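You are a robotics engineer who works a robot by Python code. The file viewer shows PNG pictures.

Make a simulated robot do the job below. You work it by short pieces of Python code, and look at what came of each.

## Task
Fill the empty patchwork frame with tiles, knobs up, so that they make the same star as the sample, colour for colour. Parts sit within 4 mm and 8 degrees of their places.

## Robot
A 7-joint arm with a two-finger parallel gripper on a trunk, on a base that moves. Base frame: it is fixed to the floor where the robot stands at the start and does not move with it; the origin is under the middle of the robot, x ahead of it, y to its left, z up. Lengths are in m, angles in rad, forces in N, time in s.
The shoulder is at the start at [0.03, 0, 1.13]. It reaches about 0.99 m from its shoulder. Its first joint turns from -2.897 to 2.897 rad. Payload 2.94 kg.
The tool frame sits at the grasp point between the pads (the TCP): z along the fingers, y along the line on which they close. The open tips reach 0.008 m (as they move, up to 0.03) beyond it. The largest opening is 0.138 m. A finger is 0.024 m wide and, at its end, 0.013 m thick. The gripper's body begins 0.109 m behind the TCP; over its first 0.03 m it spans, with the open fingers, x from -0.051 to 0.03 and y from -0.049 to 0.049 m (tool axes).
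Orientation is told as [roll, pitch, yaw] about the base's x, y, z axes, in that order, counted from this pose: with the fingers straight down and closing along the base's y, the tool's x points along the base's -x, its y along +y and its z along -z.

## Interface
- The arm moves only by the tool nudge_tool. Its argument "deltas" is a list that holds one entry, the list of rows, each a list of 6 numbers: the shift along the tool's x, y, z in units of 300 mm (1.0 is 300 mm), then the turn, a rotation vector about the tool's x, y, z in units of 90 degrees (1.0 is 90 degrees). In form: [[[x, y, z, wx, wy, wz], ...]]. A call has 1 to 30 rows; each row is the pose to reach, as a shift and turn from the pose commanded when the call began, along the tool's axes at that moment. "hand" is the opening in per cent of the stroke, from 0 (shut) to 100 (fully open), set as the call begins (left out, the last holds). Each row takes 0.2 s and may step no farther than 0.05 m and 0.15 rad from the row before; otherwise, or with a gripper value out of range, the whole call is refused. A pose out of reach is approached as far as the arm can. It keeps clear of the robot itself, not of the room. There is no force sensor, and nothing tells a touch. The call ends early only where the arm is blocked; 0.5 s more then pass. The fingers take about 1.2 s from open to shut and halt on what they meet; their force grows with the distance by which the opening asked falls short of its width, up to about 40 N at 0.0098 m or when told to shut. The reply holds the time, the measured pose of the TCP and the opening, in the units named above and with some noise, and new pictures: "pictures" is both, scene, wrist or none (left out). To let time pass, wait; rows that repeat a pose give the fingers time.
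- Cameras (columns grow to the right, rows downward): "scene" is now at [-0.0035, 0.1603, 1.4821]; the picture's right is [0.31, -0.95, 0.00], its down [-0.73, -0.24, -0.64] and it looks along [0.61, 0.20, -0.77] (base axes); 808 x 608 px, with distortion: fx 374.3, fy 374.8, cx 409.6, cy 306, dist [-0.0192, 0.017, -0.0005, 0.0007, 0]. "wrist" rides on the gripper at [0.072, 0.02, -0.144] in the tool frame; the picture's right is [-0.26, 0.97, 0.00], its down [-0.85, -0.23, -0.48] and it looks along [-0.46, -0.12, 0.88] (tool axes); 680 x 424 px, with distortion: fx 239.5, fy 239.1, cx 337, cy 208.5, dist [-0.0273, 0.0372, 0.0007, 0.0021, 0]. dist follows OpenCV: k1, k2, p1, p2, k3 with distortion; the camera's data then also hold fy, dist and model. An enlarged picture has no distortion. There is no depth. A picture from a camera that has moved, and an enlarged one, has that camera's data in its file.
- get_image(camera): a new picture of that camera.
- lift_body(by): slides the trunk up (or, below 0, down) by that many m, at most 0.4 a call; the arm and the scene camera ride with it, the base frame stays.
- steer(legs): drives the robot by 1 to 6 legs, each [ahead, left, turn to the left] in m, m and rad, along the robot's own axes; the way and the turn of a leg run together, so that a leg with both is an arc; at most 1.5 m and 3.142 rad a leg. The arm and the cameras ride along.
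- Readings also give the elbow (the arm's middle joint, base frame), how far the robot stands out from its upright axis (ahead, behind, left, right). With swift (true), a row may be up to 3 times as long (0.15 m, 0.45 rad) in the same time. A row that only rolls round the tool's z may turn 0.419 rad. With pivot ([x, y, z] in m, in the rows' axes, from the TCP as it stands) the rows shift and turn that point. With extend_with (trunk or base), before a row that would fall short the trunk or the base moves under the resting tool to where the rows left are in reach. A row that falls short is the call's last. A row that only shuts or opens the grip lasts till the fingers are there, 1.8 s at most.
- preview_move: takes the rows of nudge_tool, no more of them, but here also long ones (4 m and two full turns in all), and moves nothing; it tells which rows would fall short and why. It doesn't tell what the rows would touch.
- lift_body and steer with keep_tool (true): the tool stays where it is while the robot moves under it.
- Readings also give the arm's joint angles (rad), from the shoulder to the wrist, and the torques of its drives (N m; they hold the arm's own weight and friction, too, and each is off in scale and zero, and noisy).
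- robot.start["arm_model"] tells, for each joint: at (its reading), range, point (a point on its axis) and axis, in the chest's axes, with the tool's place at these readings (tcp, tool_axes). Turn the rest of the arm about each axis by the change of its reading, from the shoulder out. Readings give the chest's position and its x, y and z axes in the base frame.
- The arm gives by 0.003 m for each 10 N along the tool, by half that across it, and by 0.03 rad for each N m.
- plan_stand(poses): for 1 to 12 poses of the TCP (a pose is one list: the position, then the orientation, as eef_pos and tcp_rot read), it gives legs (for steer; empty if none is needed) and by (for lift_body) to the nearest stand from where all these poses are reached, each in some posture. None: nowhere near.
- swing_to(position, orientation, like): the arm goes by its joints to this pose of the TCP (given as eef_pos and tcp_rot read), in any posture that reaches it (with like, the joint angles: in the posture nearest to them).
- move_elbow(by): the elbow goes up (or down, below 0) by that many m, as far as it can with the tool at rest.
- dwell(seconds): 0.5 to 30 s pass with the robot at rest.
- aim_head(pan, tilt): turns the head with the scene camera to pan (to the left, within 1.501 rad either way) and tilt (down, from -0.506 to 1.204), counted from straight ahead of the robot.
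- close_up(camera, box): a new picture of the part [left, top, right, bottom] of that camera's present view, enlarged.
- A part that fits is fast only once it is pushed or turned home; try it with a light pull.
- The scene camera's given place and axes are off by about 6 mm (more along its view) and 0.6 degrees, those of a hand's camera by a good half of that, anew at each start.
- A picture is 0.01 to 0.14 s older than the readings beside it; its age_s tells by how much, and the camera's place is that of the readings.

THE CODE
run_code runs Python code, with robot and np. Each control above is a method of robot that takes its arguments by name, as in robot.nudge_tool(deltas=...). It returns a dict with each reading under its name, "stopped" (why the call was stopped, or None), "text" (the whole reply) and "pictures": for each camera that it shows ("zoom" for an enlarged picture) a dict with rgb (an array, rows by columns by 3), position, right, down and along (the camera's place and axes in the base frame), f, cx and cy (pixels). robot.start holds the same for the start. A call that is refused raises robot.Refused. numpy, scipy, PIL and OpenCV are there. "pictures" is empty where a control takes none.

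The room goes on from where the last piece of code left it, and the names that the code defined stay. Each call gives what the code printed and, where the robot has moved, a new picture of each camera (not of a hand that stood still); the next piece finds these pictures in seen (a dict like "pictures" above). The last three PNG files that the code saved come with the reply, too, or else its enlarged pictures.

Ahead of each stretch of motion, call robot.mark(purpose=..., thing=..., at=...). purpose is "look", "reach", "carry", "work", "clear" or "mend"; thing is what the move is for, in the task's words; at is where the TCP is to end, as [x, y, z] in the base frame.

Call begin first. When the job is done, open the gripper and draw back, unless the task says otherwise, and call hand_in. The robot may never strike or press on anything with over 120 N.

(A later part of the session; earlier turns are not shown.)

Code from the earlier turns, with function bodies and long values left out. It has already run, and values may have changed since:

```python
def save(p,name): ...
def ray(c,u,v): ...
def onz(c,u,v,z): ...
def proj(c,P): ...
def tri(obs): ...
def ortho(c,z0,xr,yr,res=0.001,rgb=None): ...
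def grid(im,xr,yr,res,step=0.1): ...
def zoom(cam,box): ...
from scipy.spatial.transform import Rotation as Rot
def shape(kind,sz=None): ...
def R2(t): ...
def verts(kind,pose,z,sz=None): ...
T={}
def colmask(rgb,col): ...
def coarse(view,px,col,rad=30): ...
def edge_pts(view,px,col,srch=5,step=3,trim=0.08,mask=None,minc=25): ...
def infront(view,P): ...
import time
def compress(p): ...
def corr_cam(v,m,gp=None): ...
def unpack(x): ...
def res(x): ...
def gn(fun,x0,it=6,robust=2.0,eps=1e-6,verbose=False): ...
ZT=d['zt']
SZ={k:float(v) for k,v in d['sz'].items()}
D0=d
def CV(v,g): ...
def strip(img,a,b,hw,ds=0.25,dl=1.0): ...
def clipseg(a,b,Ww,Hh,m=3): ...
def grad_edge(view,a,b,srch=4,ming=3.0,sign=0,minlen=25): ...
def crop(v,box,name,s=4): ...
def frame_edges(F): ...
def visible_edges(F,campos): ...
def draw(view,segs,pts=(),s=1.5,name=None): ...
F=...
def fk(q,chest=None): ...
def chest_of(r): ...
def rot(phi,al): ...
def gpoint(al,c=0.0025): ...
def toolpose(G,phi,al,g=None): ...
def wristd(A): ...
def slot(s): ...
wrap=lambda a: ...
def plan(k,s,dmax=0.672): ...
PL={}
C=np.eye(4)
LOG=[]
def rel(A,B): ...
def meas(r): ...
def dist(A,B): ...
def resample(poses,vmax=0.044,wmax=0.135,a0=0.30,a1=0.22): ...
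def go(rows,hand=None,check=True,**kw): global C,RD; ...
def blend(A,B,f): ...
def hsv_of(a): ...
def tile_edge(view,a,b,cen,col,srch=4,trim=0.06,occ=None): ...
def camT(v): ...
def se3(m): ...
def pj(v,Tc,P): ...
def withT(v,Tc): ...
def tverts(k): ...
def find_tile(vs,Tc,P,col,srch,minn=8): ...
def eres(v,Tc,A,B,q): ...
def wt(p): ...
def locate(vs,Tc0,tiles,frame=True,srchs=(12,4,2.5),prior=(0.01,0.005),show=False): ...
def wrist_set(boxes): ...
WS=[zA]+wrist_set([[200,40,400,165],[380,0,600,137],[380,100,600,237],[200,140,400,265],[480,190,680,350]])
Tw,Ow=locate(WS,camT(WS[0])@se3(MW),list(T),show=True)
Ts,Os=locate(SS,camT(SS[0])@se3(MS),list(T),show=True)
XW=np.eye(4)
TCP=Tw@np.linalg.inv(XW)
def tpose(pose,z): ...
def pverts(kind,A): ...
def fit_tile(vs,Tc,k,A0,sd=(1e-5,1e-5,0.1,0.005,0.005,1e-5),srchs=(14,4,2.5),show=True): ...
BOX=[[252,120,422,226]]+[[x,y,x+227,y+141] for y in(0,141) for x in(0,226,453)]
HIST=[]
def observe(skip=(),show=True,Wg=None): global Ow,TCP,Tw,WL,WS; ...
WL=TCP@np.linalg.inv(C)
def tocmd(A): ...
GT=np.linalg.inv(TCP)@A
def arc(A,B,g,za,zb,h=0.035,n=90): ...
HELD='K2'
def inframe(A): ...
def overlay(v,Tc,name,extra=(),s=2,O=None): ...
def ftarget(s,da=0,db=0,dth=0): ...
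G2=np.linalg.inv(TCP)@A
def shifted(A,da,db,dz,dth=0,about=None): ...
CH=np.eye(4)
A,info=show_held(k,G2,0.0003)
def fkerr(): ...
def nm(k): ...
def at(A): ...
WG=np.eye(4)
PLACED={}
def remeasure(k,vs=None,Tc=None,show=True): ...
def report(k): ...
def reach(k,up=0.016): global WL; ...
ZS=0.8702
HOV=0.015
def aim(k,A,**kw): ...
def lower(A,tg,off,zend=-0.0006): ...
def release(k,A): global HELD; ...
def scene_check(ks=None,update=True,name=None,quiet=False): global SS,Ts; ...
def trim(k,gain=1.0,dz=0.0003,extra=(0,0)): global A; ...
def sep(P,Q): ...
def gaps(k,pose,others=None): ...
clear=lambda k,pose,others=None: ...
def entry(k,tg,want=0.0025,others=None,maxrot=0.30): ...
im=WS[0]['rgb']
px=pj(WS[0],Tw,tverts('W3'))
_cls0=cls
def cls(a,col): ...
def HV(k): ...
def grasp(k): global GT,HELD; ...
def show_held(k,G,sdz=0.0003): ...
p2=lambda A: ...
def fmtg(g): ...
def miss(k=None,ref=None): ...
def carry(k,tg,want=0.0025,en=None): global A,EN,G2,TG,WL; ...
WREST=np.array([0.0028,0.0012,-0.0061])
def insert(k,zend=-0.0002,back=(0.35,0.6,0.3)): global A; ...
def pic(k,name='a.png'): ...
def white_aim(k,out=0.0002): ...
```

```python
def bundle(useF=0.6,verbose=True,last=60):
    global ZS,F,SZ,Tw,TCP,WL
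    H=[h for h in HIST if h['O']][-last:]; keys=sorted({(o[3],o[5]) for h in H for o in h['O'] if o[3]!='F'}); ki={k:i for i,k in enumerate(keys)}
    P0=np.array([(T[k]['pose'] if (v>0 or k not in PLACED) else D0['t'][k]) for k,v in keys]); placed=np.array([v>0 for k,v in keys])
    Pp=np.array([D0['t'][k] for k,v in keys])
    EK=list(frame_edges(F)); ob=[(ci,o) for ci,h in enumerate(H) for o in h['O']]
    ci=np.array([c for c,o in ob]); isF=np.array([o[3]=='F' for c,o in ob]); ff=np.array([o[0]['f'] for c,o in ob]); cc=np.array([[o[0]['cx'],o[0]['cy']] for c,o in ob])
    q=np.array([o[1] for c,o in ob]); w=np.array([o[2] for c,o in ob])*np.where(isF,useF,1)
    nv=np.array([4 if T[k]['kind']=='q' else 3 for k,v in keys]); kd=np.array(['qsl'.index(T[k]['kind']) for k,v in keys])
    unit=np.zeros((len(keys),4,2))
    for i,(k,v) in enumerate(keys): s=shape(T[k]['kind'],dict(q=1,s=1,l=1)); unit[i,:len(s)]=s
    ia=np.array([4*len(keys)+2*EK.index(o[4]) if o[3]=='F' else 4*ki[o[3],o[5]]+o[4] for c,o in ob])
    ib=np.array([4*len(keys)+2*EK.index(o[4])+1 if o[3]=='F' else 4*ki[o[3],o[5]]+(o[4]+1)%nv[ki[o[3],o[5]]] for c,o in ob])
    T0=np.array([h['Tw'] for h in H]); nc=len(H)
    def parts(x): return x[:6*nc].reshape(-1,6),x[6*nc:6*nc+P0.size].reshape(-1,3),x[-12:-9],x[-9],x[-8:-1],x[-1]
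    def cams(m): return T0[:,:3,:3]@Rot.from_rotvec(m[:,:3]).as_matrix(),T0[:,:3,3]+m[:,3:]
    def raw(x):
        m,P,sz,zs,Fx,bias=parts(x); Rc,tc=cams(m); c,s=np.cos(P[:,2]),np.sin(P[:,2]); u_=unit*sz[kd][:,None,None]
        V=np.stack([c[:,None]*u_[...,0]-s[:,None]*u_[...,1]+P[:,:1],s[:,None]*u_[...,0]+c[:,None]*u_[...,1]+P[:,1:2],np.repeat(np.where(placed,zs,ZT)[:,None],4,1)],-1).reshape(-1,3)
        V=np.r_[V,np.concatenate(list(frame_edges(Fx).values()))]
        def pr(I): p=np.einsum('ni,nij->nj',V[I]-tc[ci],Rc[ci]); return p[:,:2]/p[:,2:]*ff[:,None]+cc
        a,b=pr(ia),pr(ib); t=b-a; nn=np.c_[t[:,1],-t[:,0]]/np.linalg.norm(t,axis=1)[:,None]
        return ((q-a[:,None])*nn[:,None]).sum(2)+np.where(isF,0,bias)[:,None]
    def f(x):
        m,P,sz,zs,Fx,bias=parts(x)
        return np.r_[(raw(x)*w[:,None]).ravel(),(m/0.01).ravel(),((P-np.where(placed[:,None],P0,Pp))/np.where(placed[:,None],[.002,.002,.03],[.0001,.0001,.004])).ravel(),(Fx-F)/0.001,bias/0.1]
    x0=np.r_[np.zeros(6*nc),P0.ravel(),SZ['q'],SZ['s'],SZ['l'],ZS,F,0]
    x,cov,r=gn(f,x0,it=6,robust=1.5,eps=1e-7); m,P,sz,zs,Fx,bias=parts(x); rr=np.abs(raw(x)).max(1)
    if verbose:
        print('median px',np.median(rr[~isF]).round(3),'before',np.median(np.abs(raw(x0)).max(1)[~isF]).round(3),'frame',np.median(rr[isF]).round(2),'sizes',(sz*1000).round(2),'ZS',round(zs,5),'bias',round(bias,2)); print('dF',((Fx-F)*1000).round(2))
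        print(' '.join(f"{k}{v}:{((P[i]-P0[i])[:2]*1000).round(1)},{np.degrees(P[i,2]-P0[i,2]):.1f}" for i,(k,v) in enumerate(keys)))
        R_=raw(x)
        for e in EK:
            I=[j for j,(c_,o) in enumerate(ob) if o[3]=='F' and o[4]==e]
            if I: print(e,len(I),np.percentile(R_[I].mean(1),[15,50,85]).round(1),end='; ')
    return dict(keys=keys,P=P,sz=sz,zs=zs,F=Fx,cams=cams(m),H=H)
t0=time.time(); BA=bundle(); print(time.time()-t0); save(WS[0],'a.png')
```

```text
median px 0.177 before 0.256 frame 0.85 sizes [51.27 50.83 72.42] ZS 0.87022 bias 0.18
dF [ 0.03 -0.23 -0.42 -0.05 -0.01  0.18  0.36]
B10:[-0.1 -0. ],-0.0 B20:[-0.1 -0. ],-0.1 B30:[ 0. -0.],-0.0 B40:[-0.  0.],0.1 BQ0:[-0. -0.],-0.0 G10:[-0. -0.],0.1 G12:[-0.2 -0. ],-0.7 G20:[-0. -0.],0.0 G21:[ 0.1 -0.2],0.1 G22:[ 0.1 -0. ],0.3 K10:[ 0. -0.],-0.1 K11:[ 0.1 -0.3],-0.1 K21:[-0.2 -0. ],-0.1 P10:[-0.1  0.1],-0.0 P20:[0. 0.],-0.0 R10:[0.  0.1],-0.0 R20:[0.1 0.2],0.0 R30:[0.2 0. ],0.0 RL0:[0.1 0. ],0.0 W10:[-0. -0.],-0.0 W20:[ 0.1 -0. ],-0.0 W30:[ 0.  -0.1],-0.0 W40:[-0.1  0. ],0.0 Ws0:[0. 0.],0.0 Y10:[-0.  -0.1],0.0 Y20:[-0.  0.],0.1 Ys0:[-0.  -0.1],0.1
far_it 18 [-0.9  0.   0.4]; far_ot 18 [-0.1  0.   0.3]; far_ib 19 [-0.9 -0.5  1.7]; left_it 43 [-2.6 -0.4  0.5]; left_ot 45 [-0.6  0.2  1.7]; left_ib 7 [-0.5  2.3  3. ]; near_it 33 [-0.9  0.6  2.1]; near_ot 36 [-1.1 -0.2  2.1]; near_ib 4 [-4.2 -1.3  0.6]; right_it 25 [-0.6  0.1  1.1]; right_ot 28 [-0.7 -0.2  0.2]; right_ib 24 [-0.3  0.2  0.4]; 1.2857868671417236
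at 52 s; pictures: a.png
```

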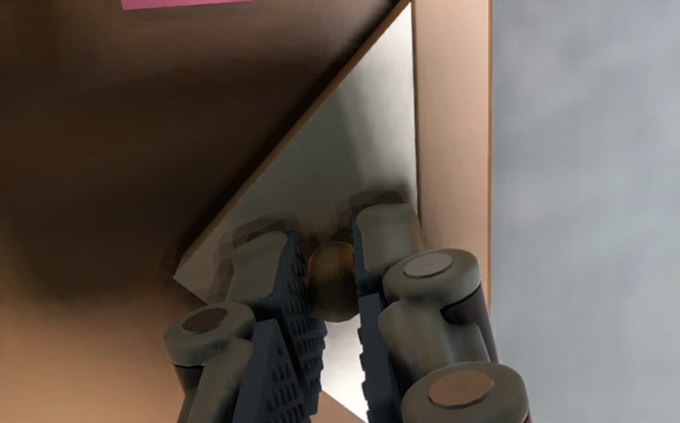

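```python
def apply_ba(BA):
    global F,ZS
    for (k,v),p in zip(BA['keys'],BA['P']):
        if v==T[k].get('ver',0) and k!=HELD: T[k]['pose']=p.copy()
    F=BA['F'].copy(); ZS=float(BA['zs'])
    for k in PLACED: T[k]['z']=ZS
    Rc,tc=BA['cams']
    for h,R_,t_ in zip(BA['H'],Rc,tc): h['Tw'][:3,:3]=R_; h['Tw'][:3,3]=t_
apply_ba(BA); SZ.update(q=0.05133,s=0.0509,l=0.07252)
def observe(skip=(),show=True):
    global WS,Tw,Ow,TCP,WL
    WS=wrist_set(BOX); Tc0=WL@C@XW
    Tw,Ow=locate(WS,Tc0,[k for k in T if k not in skip and k!=HELD],srchs=(14,4,2.5))
    TCP=Tw@np.linalg.inv(XW); WL=TCP@np.linalg.inv(C)
    rr=np.array([np.abs(eres(o[0],Tw,o[1],o[2],o[3])).max() for o in Ow]); tl=np.array([o[5]!='F' for o in Ow])
    HIST.append(dict(C=C.copy(),Tw=Tw.copy(),r=LOG[-1][1],O=[({kk:o[0][kk] for kk in('f','cx','cy')},o[3],o[4],o[5],o[6],None if o[5]=='F' else T[o[5]].get('ver',0)) for o in Ow]))
    if show: print(f" seen {tl.sum()}+{(~tl).sum()} edges, median {np.median(rr[tl]):.2f} px, bad {' '.join(f'{o[5]}.{o[6]}:{x:.1f}' for o,x in zip(Ow,rr) if x>1.5 and o[5]!='F')}; map-cmd {((TCP[:3,3]-C[:3,3])*1000).round(2)} mrad {(Rot.from_matrix(WL[:3,:3]).as_rotvec()*1000).round(1)}")
release('W3',A)
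reach('W2'); scene_check(quiet=True); save(WS[0],'b.png')
grasp('W2'); carry('W2',white_aim('W2')); pic('W2')
```

```text
t 52.9 rows 3 err mm [ 1.3  0.7 -0.9] mrad [-1.1  3.4  4.2] open 0.0204 q [-0.133, 0.99, -0.024, 0.974, 0.024, 1.178, -0.106] chest z 1.1291
 held  W3->Wl off mm [0.65 0.46] deg -0.09
t 55.2 rows 10 err mm [-0.1  1.9 -1.7] mrad [-1.2  4.5 -2.8] open 0.0204 q [-0.511, 1.114, -0.094, 0.857, -0.045, 0.667, 0.258] chest z 1.1291
   fk-cmd [-0.51 -0.53 -0.81] [-1.8  5.8 -3.2] [0.33, -25.91, -0.83, -8.19, -0.08, -1.02, -0.04]
 seen 12+1 edges, median 0.43 px, bad W2.2:2.5; map-cmd [ 2.09  2.94 -8.25] mrad [-2.1  9.9 -2. ]
  scene: K1->fr off mm [-0.14 -0.32] deg -0.04 | shift mm [0.09 0.42] deg 0.20 edges [0, 1, 2, 3] px 0.7
  scene: W3->Wl off mm [0.65 0.46] deg -0.09 | shift mm [0.02 0.45] deg -2.05 edges [1] px 0.0
t 56.4 rows 3 err mm [ 0.8  0.7 -1.6] mrad [-2.3 -3.9  5.1] open 0.0204 q [-0.513, 1.119, -0.099, 0.899, -0.051, 0.604, 0.257] chest z 1.1291
t 57.1 rows 1 err mm [ 0.9  1.  -1.1] mrad [-0.8 -3.1  5.2] open 0.0122 q [-0.513, 1.119, -0.098, 0.895, -0.051, 0.607, 0.257] chest z 1.1291
 seen 6+1 edges, median 0.46 px, bad ; map-cmd [ 2.35  2.05 -7.91] mrad [-4.7  7.6  4.3]
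 fit W2: edges [(0, 61), (1, 52), (2, 29), (0, 51), (1, 39), (2, 24)] max px 1.41 shift mm [ 0.18 -0.98  0.  ] deg [-0.    0.   -0.09] sd mm [0.04 0.05 0.01]
 in hand mm [7.870e+00 3.000e-02 3.526e+01] wanted [ 7.44  0.   35.1 ]
 aim gaps wall 0.12 G2 2.14 K1 2.04 | entry [-2.  0.] -0.0 room 2.08
t 60.1 rows 13 err mm [-0.1  2.1 -1.1] mrad [-3.1  0.4  5.7] open 0.0122 q [0.178, 0.853, 0.183, 1.36, 0.042, 0.435, -0.36] chest z 1.1291
 seen 36+16 edges, median 0.25 px, bad B3.1:1.7 B4.1:2.0 Ys.1:2.4; map-cmd [ 1.87  2.   -6.97] mrad [-2.   1.9  5.6]
 fit W2: edges [(0, 54), (1, 53), (2, 66), (0, 45), (1, 39), (2, 57)] max px 0.36 shift mm [-0.05 -0.3   0.25] deg [-0.07  0.62  0.09] sd mm [0.23 0.08 0.22]
 top-ZS mm 14.56 tilt mrad [12.7  3.3]
 from aim mm [-0.83  0.77] deg 0.37 | gaps wall 2.61 G2 1.21 K1 2.96
at 60 s; pictures: scene, wrist, b.png, a.png
```

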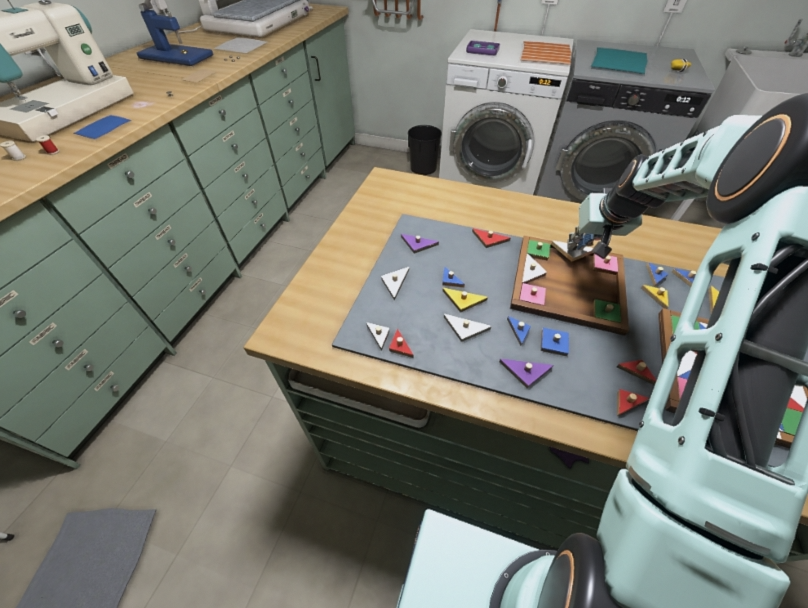

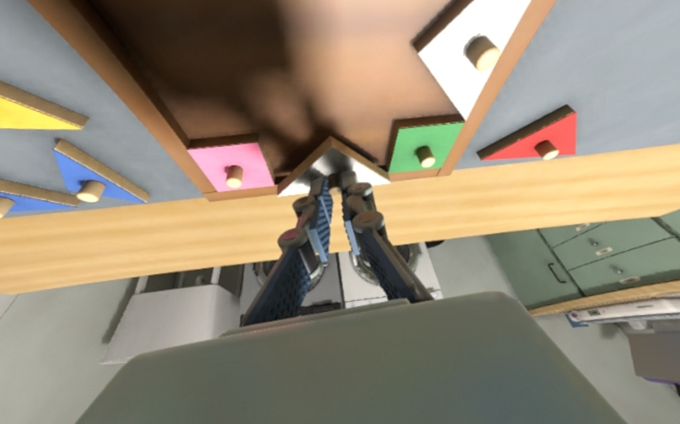

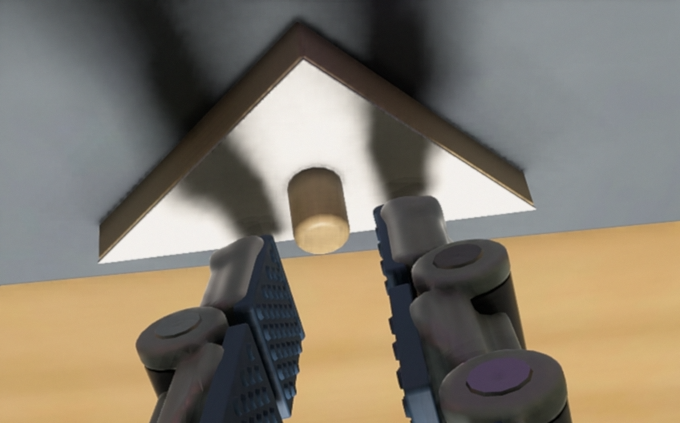

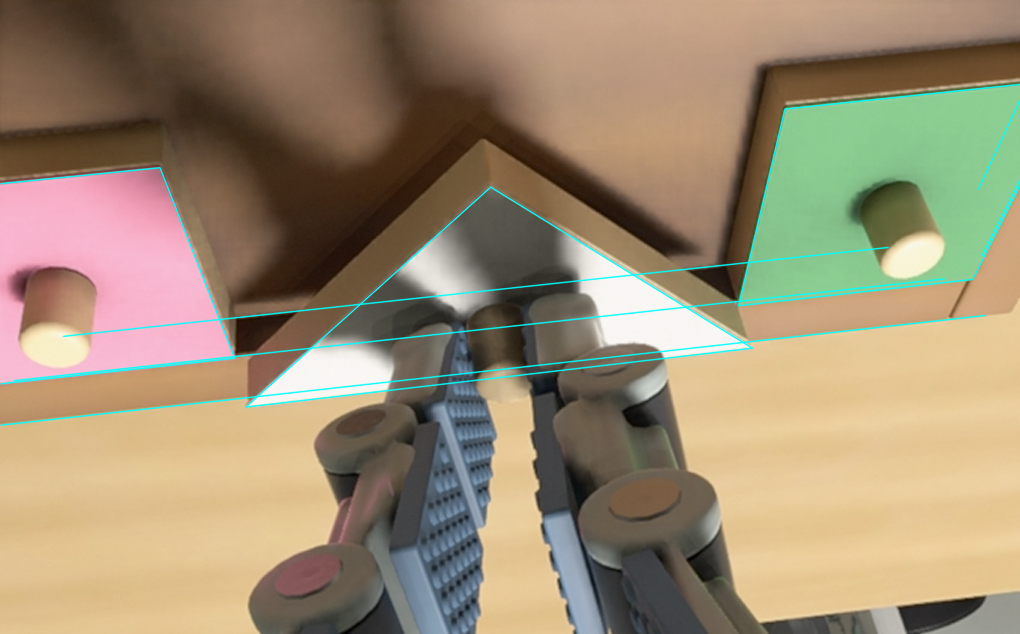

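```python
for h in HIST[1:]:
    M=fk(h['r']['joint angles'],CH); Tt=h['Tw']@np.linalg.inv(XW); Mm=meas(h['r'])
    print(h['r']['t'],'vis-fk',((Tt[:3,3]-M[:3,3])*1000).round(1),(Rot.from_matrix(Tt[:3,:3]@M[:3,:3].T).as_rotvec()*1000).round(1),'vis-read',((Tt[:3,3]-Mm[:3,3])*1000).round(1),(Rot.from_matrix(Tt[:3,:3]@Mm[:3,:3].T).as_rotvec()*1000).round(1))
scene_check(quiet=True)
def joint(k):
    px=pj(dict(f=374.3,cx=409.6,cy=306),Ts,A[:3,3]); zs_=zoom('scene',[px[0]-68,px[1]-51,px[0]+68,px[1]+51])
    A2,info=fit_tile([(HV(k),Tw),([zs_],Ts)],None,k,A,sd=(.005,.005,.02,.002,.002,.001),srchs=(4,2.5)); return A2,zs_
A2,zs_=joint('W2'); print(A2[:2,2]); overlay(zs_,Ts,'a.png',[pverts('l',A2)],s=1.5)
```

```text
6.4 vis-fk [ 3.6  2.  -7.6] [1.4 1.9 2.4] vis-read [ 3.4  0.1 -6.5] [ 1.5 -0.8 -0.6]
8.4 vis-fk [ 3.8  1.7 -7. ] [-0.4  0.8  0.4] vis-read [ 2.7  1.3 -6.9] [-1.2  1.4  0.3]
9.7 vis-fk [ 3.1  1.8 -6.6] [1.3 0.8 0.7] vis-read [ 3.1 -0.5 -7.5] [-0.3  1.9  0.6]
10.5 vis-fk [ 3.5  1.6 -7.3] [0.8 1.1 0.5] vis-read [ 2.1  1.1 -7.8] [-1.   0.3  0.5]
11.0 vis-fk [ 3.   1.7 -7.2] [1.  1.1 2.2] vis-read [ 2.4  0.5 -7.7] [0.4 1.6 0.7]
12.3 vis-fk [ 3.9  1.9 -6.8] [-0.5 -0.2  0.8] vis-read [ 2.3  0.8 -5.4] [-0.8  1.5  0.1]
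14.8 vis-fk [ 3.3  1.7 -7.2] [-1.6  0.7  0.6] vis-read [ 2.2  1.3 -6.6] [ 0.   1.7 -0.7]
16.5 vis-fk [ 3.6  1.9 -6.7] [-0.1  0.1 -1.2] vis-read [ 1.1  0.3 -6.9] [-1.3  1.1  0.1]
19.7 vis-fk [ 4.   0.8 -6.9] [ 0.8 -0.3  0.2] vis-read [ 2.9  0.8 -7.3] [ 1.5  2.6 -0.2]
21.2 vis-fk [ 2.7  1.8 -7.4] [-0.2  1.7  1.9] vis-read [ 1.8 -0.3 -6.9] [-1.3  0.4 -0.1]
25.4 vis-fk [ 2.4  1.1 -7.1] [ 1.  -1.   0.3] vis-read [ 1.3  0.4 -7.4] [ 0.  -1.3  0.1]
27.0 vis-fk [ 1.3  2.  -7.6] [0.1 1.3 2.6] vis-read [ 1.1  1.8 -5.7] [ 1.6 -0.8  3.2]
30.3 vis-fk [ 3.1  1.3 -7.7] [-0.3  1.1  0.3] vis-read [ 2.7  0.4 -5.6] [-0.2 -0.9 -0.8]
31.8 vis-fk [ 2.8  1.8 -6.8] [-0.6  0.4  1.5] vis-read [ 1.1  0.7 -6.9] [ 0.2  0.5 -0.1]
35.1 vis-fk [ 2.9  2.6 -6.7] [ 0.2 -0.4  1.4] vis-read [ 2.9  0.9 -7.9] [ 0.2 -0.3  1.2]
36.9 vis-fk [ 2.9  2.8 -6.7] [ 0.7 -0.4  1.7] vis-read [ 1.5  1.8 -7.4] [ 1.8  2.1 -0.5]
39.9 vis-fk [ 3.7  1.5 -7.4] [0.7 1.7 1. ] vis-read [ 2.4  0.4 -6.7] [-0.4  2.9 -2.2]
41.3 vis-fk [ 3.5  1.9 -7.5] [0.1 0.9 2.2] vis-read [ 3.6  0.8 -7.8] [ 1.5  2.4 -1.7]
41.8 vis-fk [ 3.4  2.  -8.1] [-0.3  1.2  2.8] vis-read [ 3.   1.1 -7.6] [0.7 3.2 1.6]
45.5 vis-fk [ 3.5  1.7 -7.5] [ 0.   0.2 -0.3] vis-read [ 3.2  1.3 -7.5] [ 0.8 -0.2  0.8]
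47.4 vis-fk [ 3.2  2.6 -7.8] [1.1 0.3 1.1] vis-read [ 1.9  0.5 -6. ] [ 0.5 -0.7  0.8]
49.5 vis-fk [ 3.3  2.1 -8.3] [-0.3  0.2  1.5] vis-read [ 3.   1.9 -6.9] [0.8 2.3 1.4]
51.6 vis-fk [ 3.9  0.6 -8. ] [ 0.6  1.4 -0.4] vis-read [ 3.1  1.  -6.7] [ 2.3  1.1 -0.7]
55.2 vis-fk [ 2.6  3.5 -7.4] [-0.3  4.1  1.2] vis-read [ 2.1  1.  -6.5] [-1.   5.4  0.9]
57.1 vis-fk [ 2.6  2.3 -7.7] [-3.8 10.2  1.5] vis-read [ 1.5  1.  -6.8] [-4.  10.7 -0.8]
60.1 vis-fk [ 2.9  1.1 -8.8] [0.8 2.6 0.4] vis-read [ 2.  -0.1 -5.9] [ 1.1  1.4 -0.1]
  scene: G1->nr off mm [-0.25  0.65] deg 0.62 | shift mm [ 0.18 -0.22] deg -0.17 edges [0, 1] px 0.0
  scene: G2->fl off mm [0.6  0.46] deg -0.08 | shift mm [-0.04  0.06] deg -0.36 edges [0, 1, 2, 3] px 0.2 UPDATED
  scene: K1->fr off mm [-0.08 -0.05] deg 0.09 | shift mm [0.06 0.27] deg 0.14 edges [0, 1, 2, 3] px 0.3 UPDATED
 fit W2: edges [(0, 53), (1, 53), (2, 66), (0, 46), (1, 40), (2, 58), (0, 19), (1, 42), (2, 38)] max px 0.76 shift mm [ 0.04 -0.01 -0.07] deg [-0.12  0.04 -0.01] sd mm [0.23 0.08 0.22]
[0.01343818 0.00538059]
at 60 s; pictures: a.png
```

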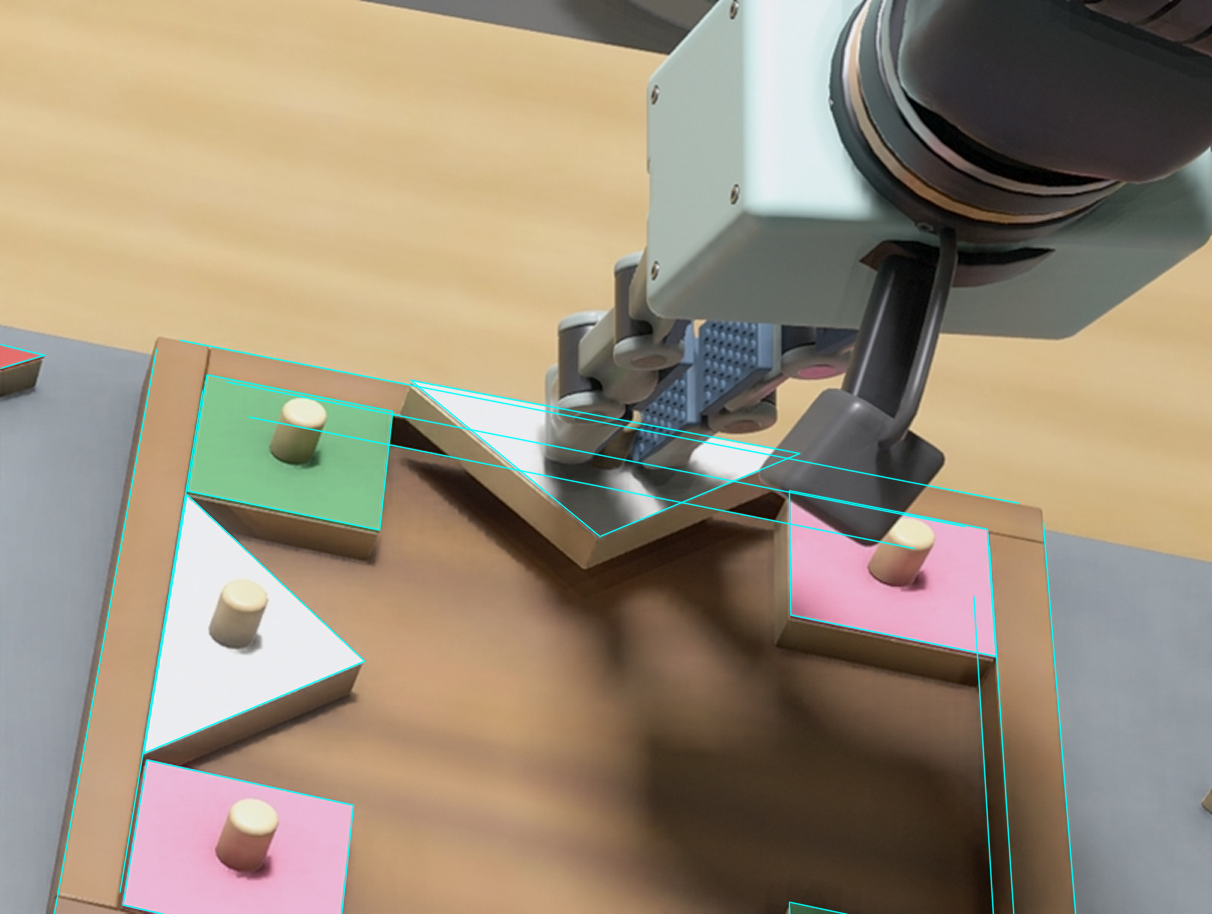

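```python
def observe(skip=(),show=True):
    global WS,Tw,Ow,TCP,WL
    WS=wrist_set(BOX); r=LOG[-1][1]; M1=fk(r['joint angles'],CH); M2=meas(r)
    M1[:3,3]+=[0.0032,0.0018,-0.0074]; M2[:3,3]+=[0.0024,0.0008,-0.0069]; M=blend(M1,M2,0.4); M[:3,:3]=Rot.from_rotvec([0.0003,0.0008,0.0007]).as_matrix()@M[:3,:3]
    Tw,Ow=locate(WS,M@XW,[k for k in T if k not in skip and k!=HELD],srchs=(10,4,2.5),prior=(0.0006,0.0005))
    TCP=Tw@np.linalg.inv(XW); WL=TCP@np.linalg.inv(C)
    rr=np.array([np.abs(eres(o[0],Tw,o[1],o[2],o[3])).max() for o in Ow]); tl=np.array([o[5]!='F' for o in Ow])
    HIST.append(dict(C=C.copy(),Tw=Tw.copy(),r=r,O=[({kk:o[0][kk] for kk in('f','cx','cy')},o[3],o[4],o[5],o[6],None if o[5]=='F' else T[o[5]].get('ver',0)) for o in Ow]))
    l,a=dist(M,TCP)
    if show: print(f" seen {tl.sum()}+{(~tl).sum()} edges, median {np.median(rr[tl]) if tl.any() else -1:.2f} px, bad {' '.join(f'{o[5]}.{o[6]}:{x:.1f}' for o,x in zip(Ow,rr) if x>1.5 and o[5]!='F')}; vs joints {l*1000:.1f} mm {a*1000:.1f} mrad; map-cmd {((TCP[:3,3]-C[:3,3])*1000).round(2)}")
A=A2; G2=np.linalg.inv(TCP)@A
EN=TG.copy(); EN[:2]+=R2(F[2])@np.array([-0.0028,0.0001])
insert('W2'); pic('W2')
```

```text
t 61.5 rows 6 err mm [ 0.4 -0.8  0.4] mrad [0.2 0.2 1.4] open 0.0122 q [0.187, 0.88, 0.19, 1.367, 0.045, 0.389, -0.367] chest z 1.1292
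 seen 34+14 edges, median 0.23 px, bad B3.1:2.4 B4.1:2.3; vs joints 0.5 mm 1.7 mrad; map-cmd [ 2.48  0.69 -6.43]
 fit W2: edges [(0, 51), (1, 54), (2, 73), (0, 43), (1, 41), (2, 58)] max px 0.22 shift mm [-0.33 -0.11  0.33] deg [0.06 0.05 0.08] sd mm [0.22 0.07 0.21]
 top-ZS mm 0.42 tilt mrad [ 1.4 -3.7]
 from aim mm [-0.2  -0.82] deg -0.01 | gaps wall 0.31 G2 2.86 K1 0.89
at 62 s; pictures: scene, wrist, a.png
```

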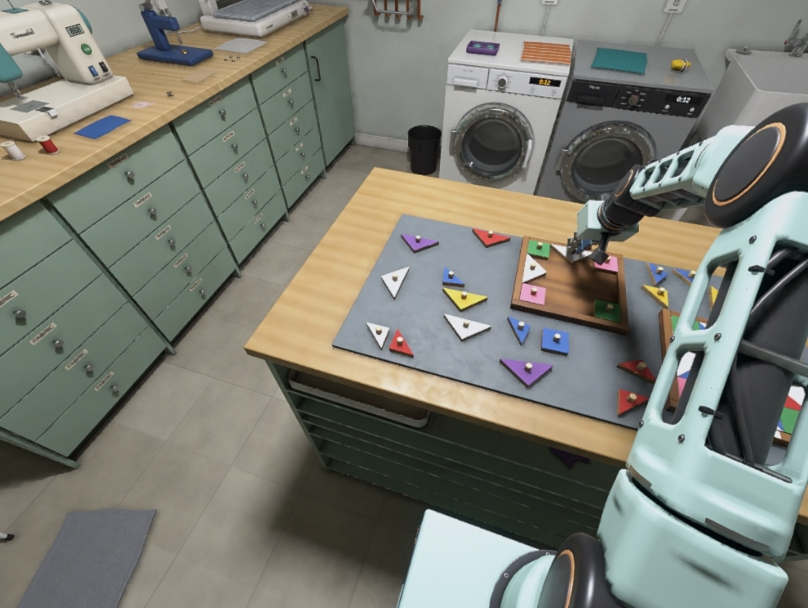

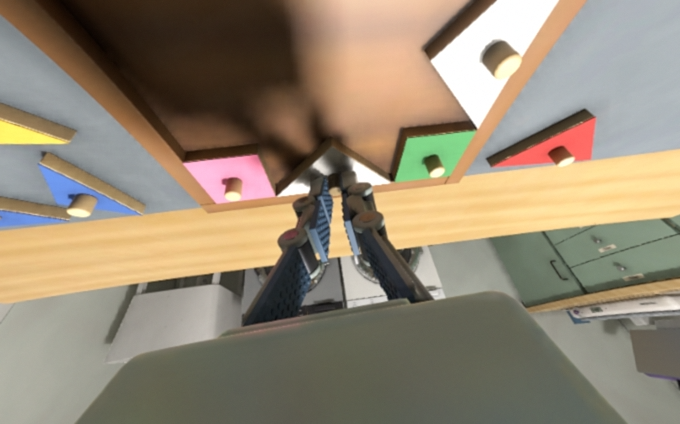

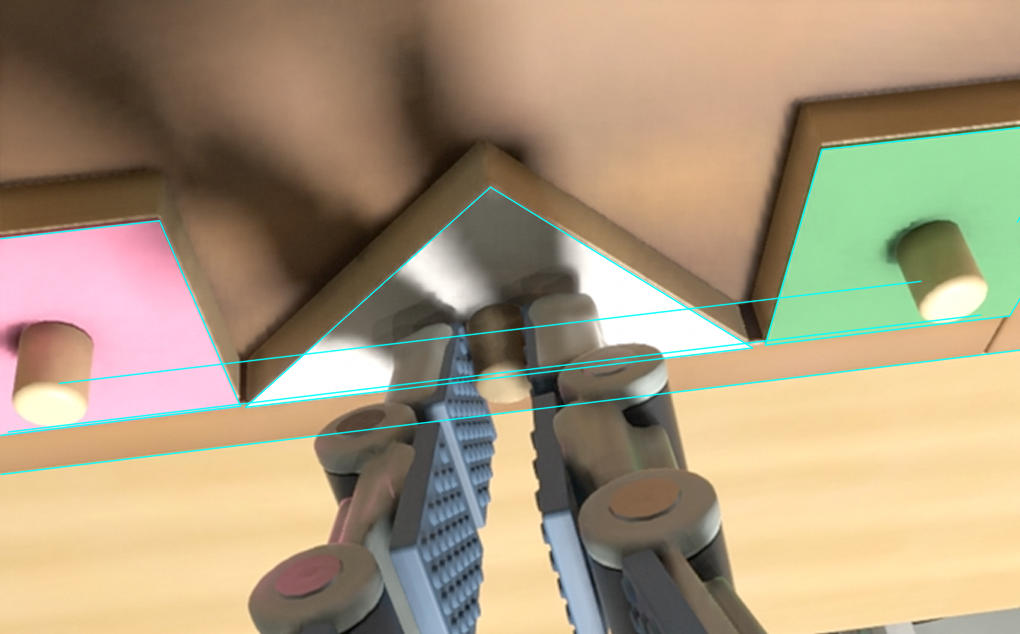

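```python
def ok_hover(k):
    e=np.linalg.norm(A[:2,3]-EN[:2]); tilt=np.linalg.norm(A[:2,2]); z=A[2,3]-ZS
    assert e<0.004 and tilt<0.02 and 0.012<z<0.019 and abs(wrap(p2(A)[2]-EN[2]))<0.03,('check hover',e,tilt,z)
release('W2',A)
reach('W1'); scene_check(quiet=True)
grasp('W1'); carry('W1',white_aim('W1')); pic('W1')
```

```text
t 62.8 rows 3 err mm [-0.  -0.5  0.6] mrad [-0.6  2.   1.4] open 0.0205 q [0.187, 0.852, 0.188, 1.365, 0.047, 0.417, -0.361] chest z 1.1291
 held  W2->Wf off mm [ 0.   -0.78] deg -0.01
t 65.6 rows 12 err mm [ 0.2 -1.8 -2.7] mrad [-1.2  1.9 -1.2] open 0.0205 q [-0.215, 0.56, 0.232, 1.841, -0.178, 0.761, -0.332] chest z 1.1296
   fk-cmd [ 0.17 -2.42 -1.57] [-0.2  0.3 -1.6] [0.59, -16.76, 1.13, -5.95, 0.12, -0.1, 0.01]
 seen 31+6 edges, median 0.31 px, bad ; vs joints 0.3 mm 1.2 mrad; map-cmd [ 2.83 -0.63 -9.14]
  scene: G1->nr off mm [-0.18  0.36] deg 0.63 | shift mm [ 0.08 -0.29] deg 0.01 edges [0, 1, 3] px 0.1 UPDATED
t 66.5 rows 3 err mm [-1.  -0.6 -0.9] mrad [-1.7  3.7 -2. ] open 0.0205 q [-0.227, 0.581, 0.227, 1.845, -0.185, 0.735, -0.319] chest z 1.1296
t 67.3 rows 1 err mm [-1.  -0.6 -1. ] mrad [-1.7  3.7 -2. ] open 0.0123 q [-0.227, 0.581, 0.227, 1.845, -0.185, 0.735, -0.319] chest z 1.1296
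 seen 23+5 edges, median 0.28 px, bad ; vs joints 0.6 mm 0.9 mrad; map-cmd [ 1.1   1.01 -7.54]
 fit W1: edges [(0, 87), (1, 62), (2, 28), (0, 70), (1, 47), (2, 21)] max px 1.00 shift mm [-1.79  1.03  0.  ] deg [ 0.   -0.    0.03] sd mm [0.04 0.04 0.01]
 in hand mm [ 0.56 -0.28 33.6 ] wanted [ 0.  0. 32.]
 aim gaps wall 0.12 G1 1.72 K1 1.75 | entry [ 3.1 11.1] -10.1 room 2.49
t 71.3 rows 18 err mm [ 1.4 -0.6  0.4] mrad [-3.6 -0.7  0.7] open 0.0123 q [0.054, 1.016, -0.175, 0.929, 0.157, 1.206, 0.651] chest z 1.1296
 seen 33+19 edges, median 0.29 px, bad ; vs joints 0.7 mm 0.7 mrad; map-cmd [ 4.18 -0.01 -6.47]
 fit W1: edges [(0, 103), (1, 48), (2, 34), (0, 80), (1, 38), (2, 26)] max px 0.32 shift mm [-0.15  0.21  0.56] deg [-0.08 -0.01  0.05] sd mm [0.06 0.06 0.2 ]
 top-ZS mm 15.40 tilt mrad [-0.8  4.4]
 from aim mm [ 1.13 -1.24] deg 0.18 | gaps wall 1.41 G1 3.63 K1 1.28
at 71 s; pictures: scene, wrist, a.png
```

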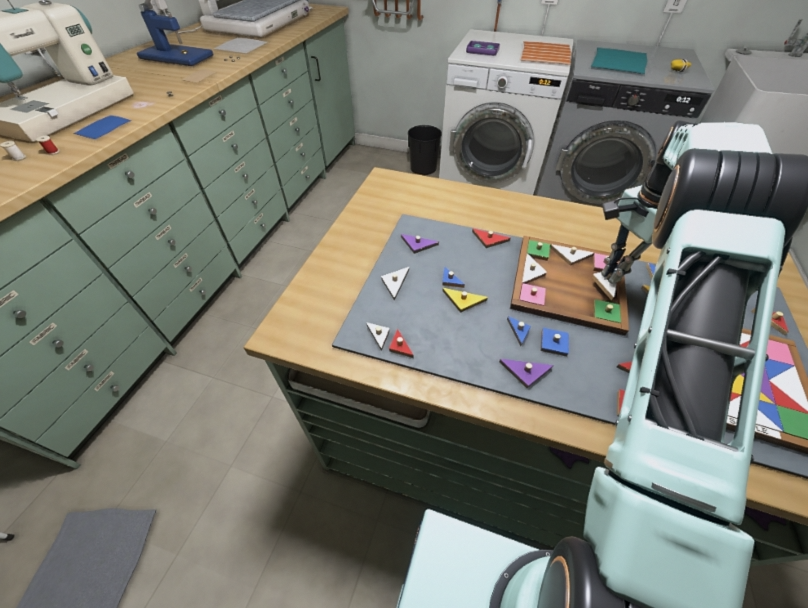

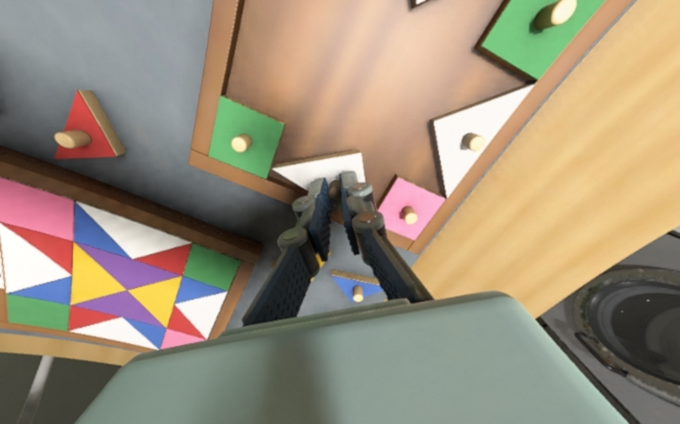

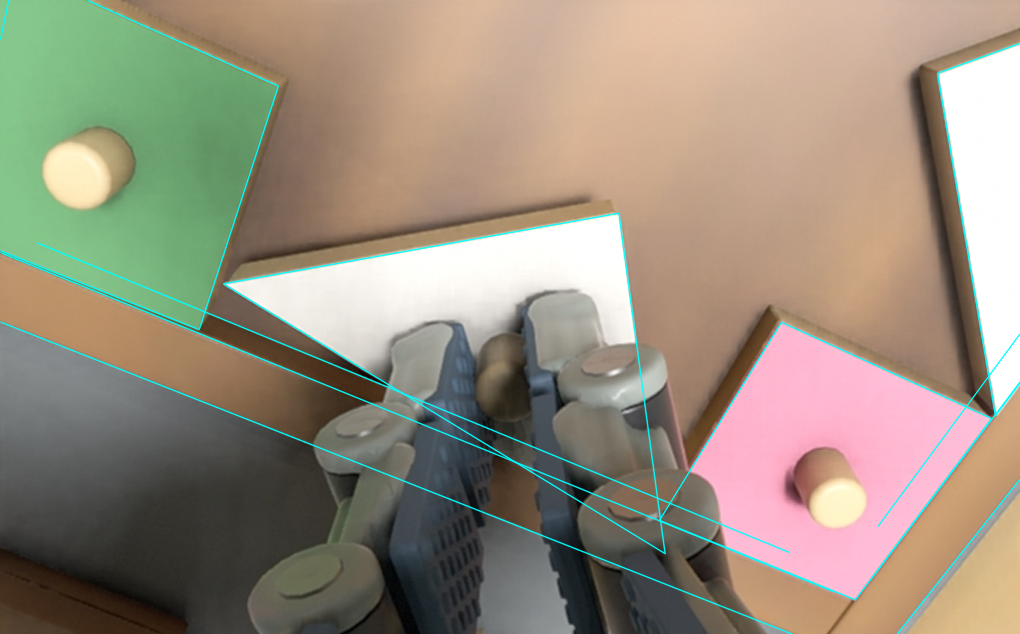

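```python
ok_hover('W1'); insert('W1',back=(0.55,0.7,0.4)); pic('W1')
```

```text
t 73.3 rows 9 err mm [ 0.  -0.5  0.2] mrad [-0.3  2.7 -3.9] open 0.0123 q [0.089, 1.03, -0.136, 0.944, 0.133, 1.178, 0.476] chest z 1.1296
 seen 30+17 edges, median 0.23 px, bad R2.0:1.8; vs joints 1.4 mm 2.1 mrad; map-cmd [ 4.06  1.25 -5.61]
 fit W1: edges [(0, 94), (1, 55), (2, 34), (0, 80), (1, 40), (2, 26)] max px 0.16 shift mm [ 0.05 -0.02 -0.02] deg [-0.01 -0.02 -0.01] sd mm [0.06 0.05 0.17]
 top-ZS mm 0.47 tilt mrad [ 2.1 -4.4]
 from aim mm [0.67 0.49] deg -0.31 | gaps wall 0.34 G1 2.01 K1 1.17
at 73 s; pictures: scene, wrist, a.png
```

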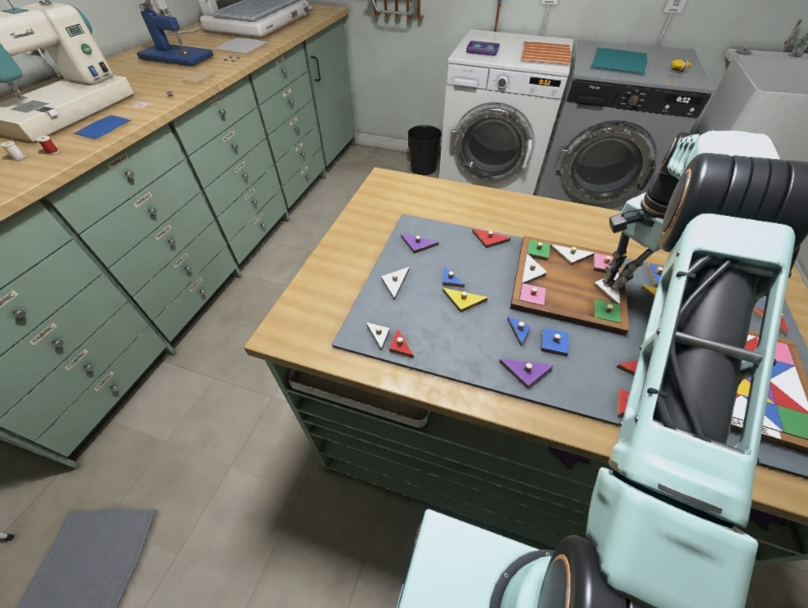

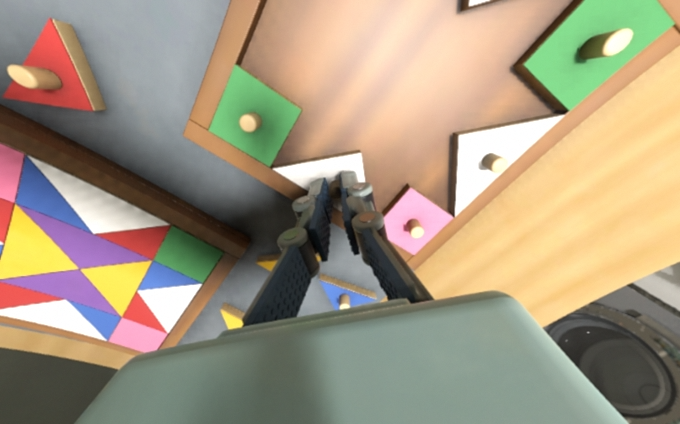

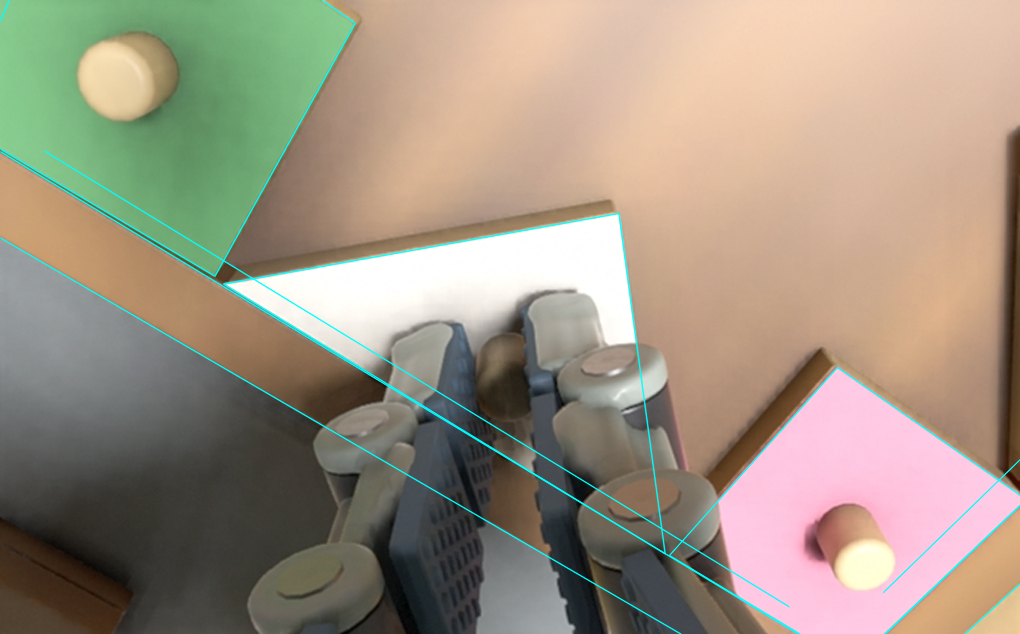

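```python
def grasp(k):
    global GT,HELD
    p=T[k]['pose']; pl=PL[k]
    A,info=fit_tile(HV(k),Tw,k,tpose(p,ZT),sd=(1e-5,1e-5,.01,.0007,.0007,1e-5),srchs=(6,3),show=False)
    if A is None or np.linalg.norm(A[:2,3]-p[:2])>0.001: print(' tile seen off',None if A is None else ((A[:2,3]-p[:2])*1000).round(2))
    B=toolpose([p[0],p[1],ZT],pl['phi'],pl['al'],g=gpoint(pl['al'],0.003))
    B[:3,3]-=0.45*(TCP-C)[:3,3]+0.55*np.array([0.0023,0.0014,-0.0072])
    rows=[blend(C,B,s) for s in (0.35,0.8,1.0)]
    robot.mark(purpose='reach',thing=nm(k),at=at(B))
    go(rows); r=go([C.copy()],hand=0,check=False)
    assert 0.0095<r['opening']<0.014,'grip'
    HELD=k; observe()
    A,info=fit_tile(HV(k),Tw,k,tpose(p,ZT),sd=(1e-5,1e-5,.03,.002,.002,1e-5)); GT=np.linalg.inv(TCP)@A
    print(' in hand mm',(GT[:3,3]*1000).round(2),'wanted',(gpoint(pl['al'],0.003)*1000).round(2))
WG[:3,3]=[0.0027,0.0011,-0.0067]
release('W1',A)
reach('W4'); scene_check(quiet=True)
grasp('W4'); carry('W4',white_aim('W4')); pic('W4')
```

```text
t 74.6 rows 3 err mm [ 2.4  0.6 -0.3] mrad [-0.3  2.7 -3.9] open 0.0202 q [0.089, 1.016, -0.138, 0.927, 0.131, 1.208, 0.478] chest z 1.1296
 held  W1->Wr off mm [0.55 0.29] deg -0.31
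t 78.3 rows 16 err mm [-0.9 -2.5  1.2] mrad [-5.6  2.1  0.3] open 0.0202 q [-0.497, 0.946, 0.239, 1.096, -0.218, 1.126, -0.314] chest z 1.1296
   fk-cmd [-1.13 -3.38  3.03] [-4.7 -0.1 -2.1] [0.73, -23.36, 1.7, -7.2, 0.13, -0.12, 0.05]
 seen 25+0 edges, median 0.32 px, bad Y1.2:2.9 RL.2:1.9 W4.1:1.5; vs joints 1.3 mm 1.8 mrad; map-cmd [ 1.08 -0.63 -5.  ]
  scene: W1->Wr off mm [0.55 0.29] deg -0.31 | shift mm [ 0.35 -0.2 ] deg -0.11 edges [0, 1, 2] px 2.9
t 79.2 rows 3 err mm [-0.7 -0.2 -0.7] mrad [-5.6  2.1  0.3] open 0.0202 q [-0.501, 0.979, 0.236, 1.091, -0.222, 1.098, -0.312] chest z 1.1296
t 80.0 rows 1 err mm [-0.6 -0.4 -0.6] mrad [-5.6  2.1 -1.7] open 0.012 q [-0.501, 0.977, 0.234, 1.093, -0.223, 1.098, -0.312] chest z 1.1296
 seen 15+0 edges, median 0.15 px, bad Y1.2:3.5 RL.2:2.4; vs joints 0.9 mm 1.2 mrad; map-cmd [ 1.64  0.46 -7.3 ]
 fit W4: edges [(0, 67), (1, 85), (2, 26), (0, 8), (1, 9), (0, 43), (1, 52), (2, 19)] max px 1.19 shift mm [ 0.09 -0.24  0.  ] deg [ 0.   -0.    0.23] sd mm [0.05 0.03 0.01]
 in hand mm [-3.000e-02 -1.900e-01  3.091e+01] wanted [ 0.  0. 32.]
 aim gaps wall 0.12 K2 1.35 G1 1.59 | entry [12.4 -3.6] -11.7 room 2.5
t 84.0 rows 18 err mm [-2.3  2.8  0.5] mrad [-2.8 -3.   4.6] open 0.012 q [-0.084, 0.759, -0.162, 1.433, 0.133, 0.963, 0.59] chest z 1.1296
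 seen 44+16 edges, median 0.27 px, bad ; vs joints 1.9 mm 1.1 mrad; map-cmd [ 2.71  2.   -7.31]
 fit W4: edges [(0, 67), (1, 94), (2, 25), (0, 8), (1, 9), (0, 41), (1, 59), (2, 17)] max px 0.50 shift mm [-0.01 -0.03  0.25] deg [-0.06  0.01 -0.08] sd mm [0.07 0.06 0.19]
 top-ZS mm 14.64 tilt mrad [-1.2  3.1]
 from aim mm [0.2  0.78] deg 0.25 | gaps wall 2.90 K2 1.77 G1 3.16
at 84 s; pictures: scene, wrist, a.png
```

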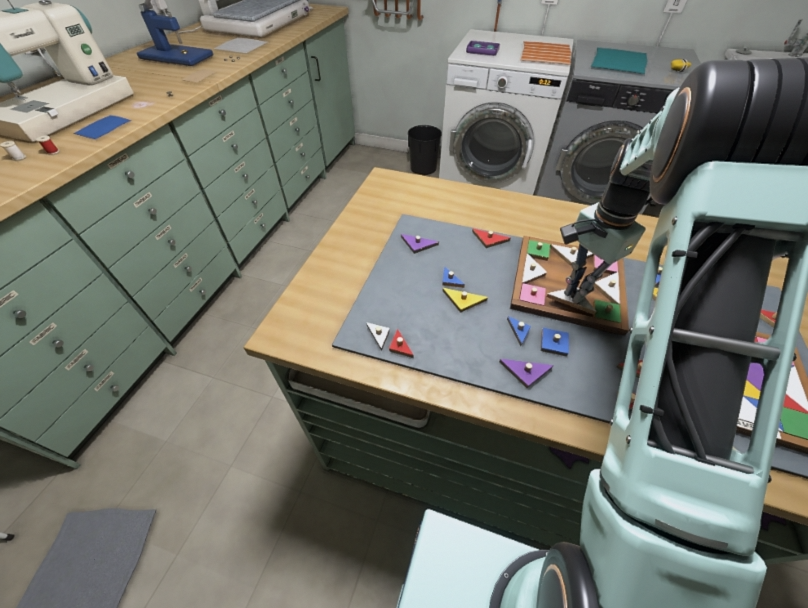

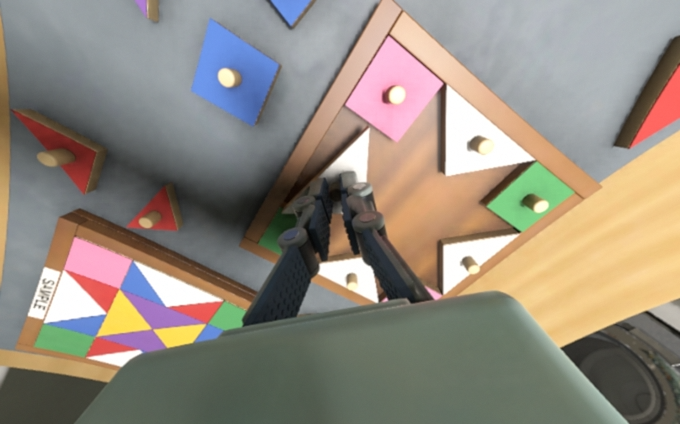

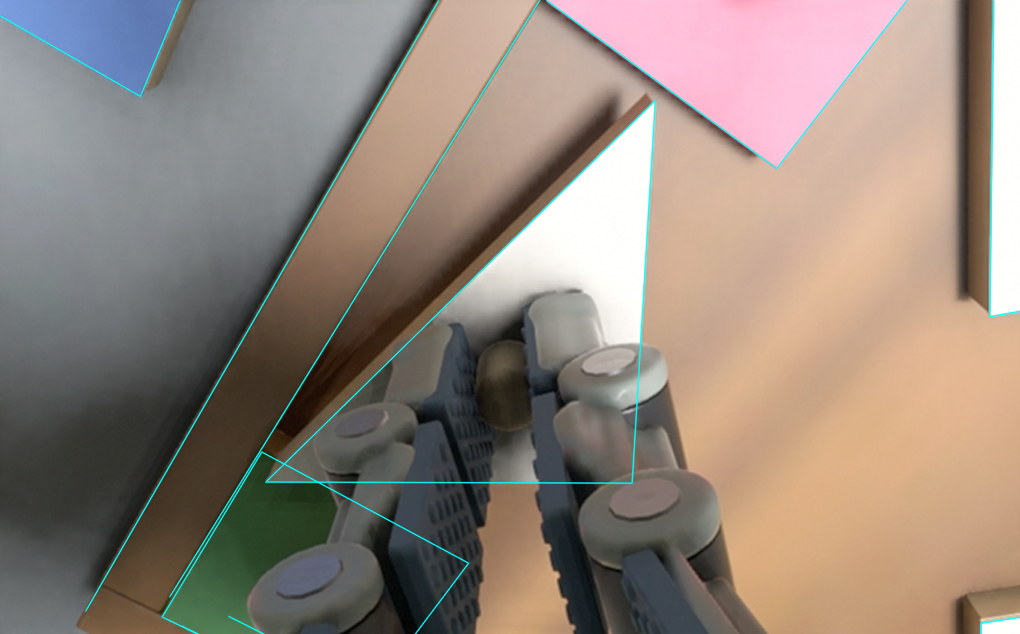

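```python
WREST[:]=[0.0031,0.0011,-0.0061]
ok_hover('W4'); insert('W4',back=(0.4,0.7,0.4)); pic('W4')
```

```text
t 86.2 rows 9 err mm [0.8 0.6 0.9] mrad [-0.5 -0.2 -1.8] open 0.012 q [-0.054, 0.75, -0.112, 1.491, 0.099, 0.911, 0.417] chest z 1.1296
 seen 40+15 edges, median 0.27 px, bad ; vs joints 0.4 mm 1.0 mrad; map-cmd [ 3.53  1.29 -6.32]
 fit W4: edges [(0, 68), (1, 101), (2, 28), (0, 8), (0, 43), (1, 67), (2, 19)] max px 0.21 shift mm [0.03 0.02 0.01] deg [-0.01  0.   -0.02] sd mm [0.07 0.06 0.18]
 top-ZS mm 0.34 tilt mrad [ 2.  -1.5]
 from aim mm [ 0.62 -0.03] deg -0.38 | gaps wall 0.40 K2 1.27 G1 1.67
at 86 s; pictures: scene, wrist, a.png
```

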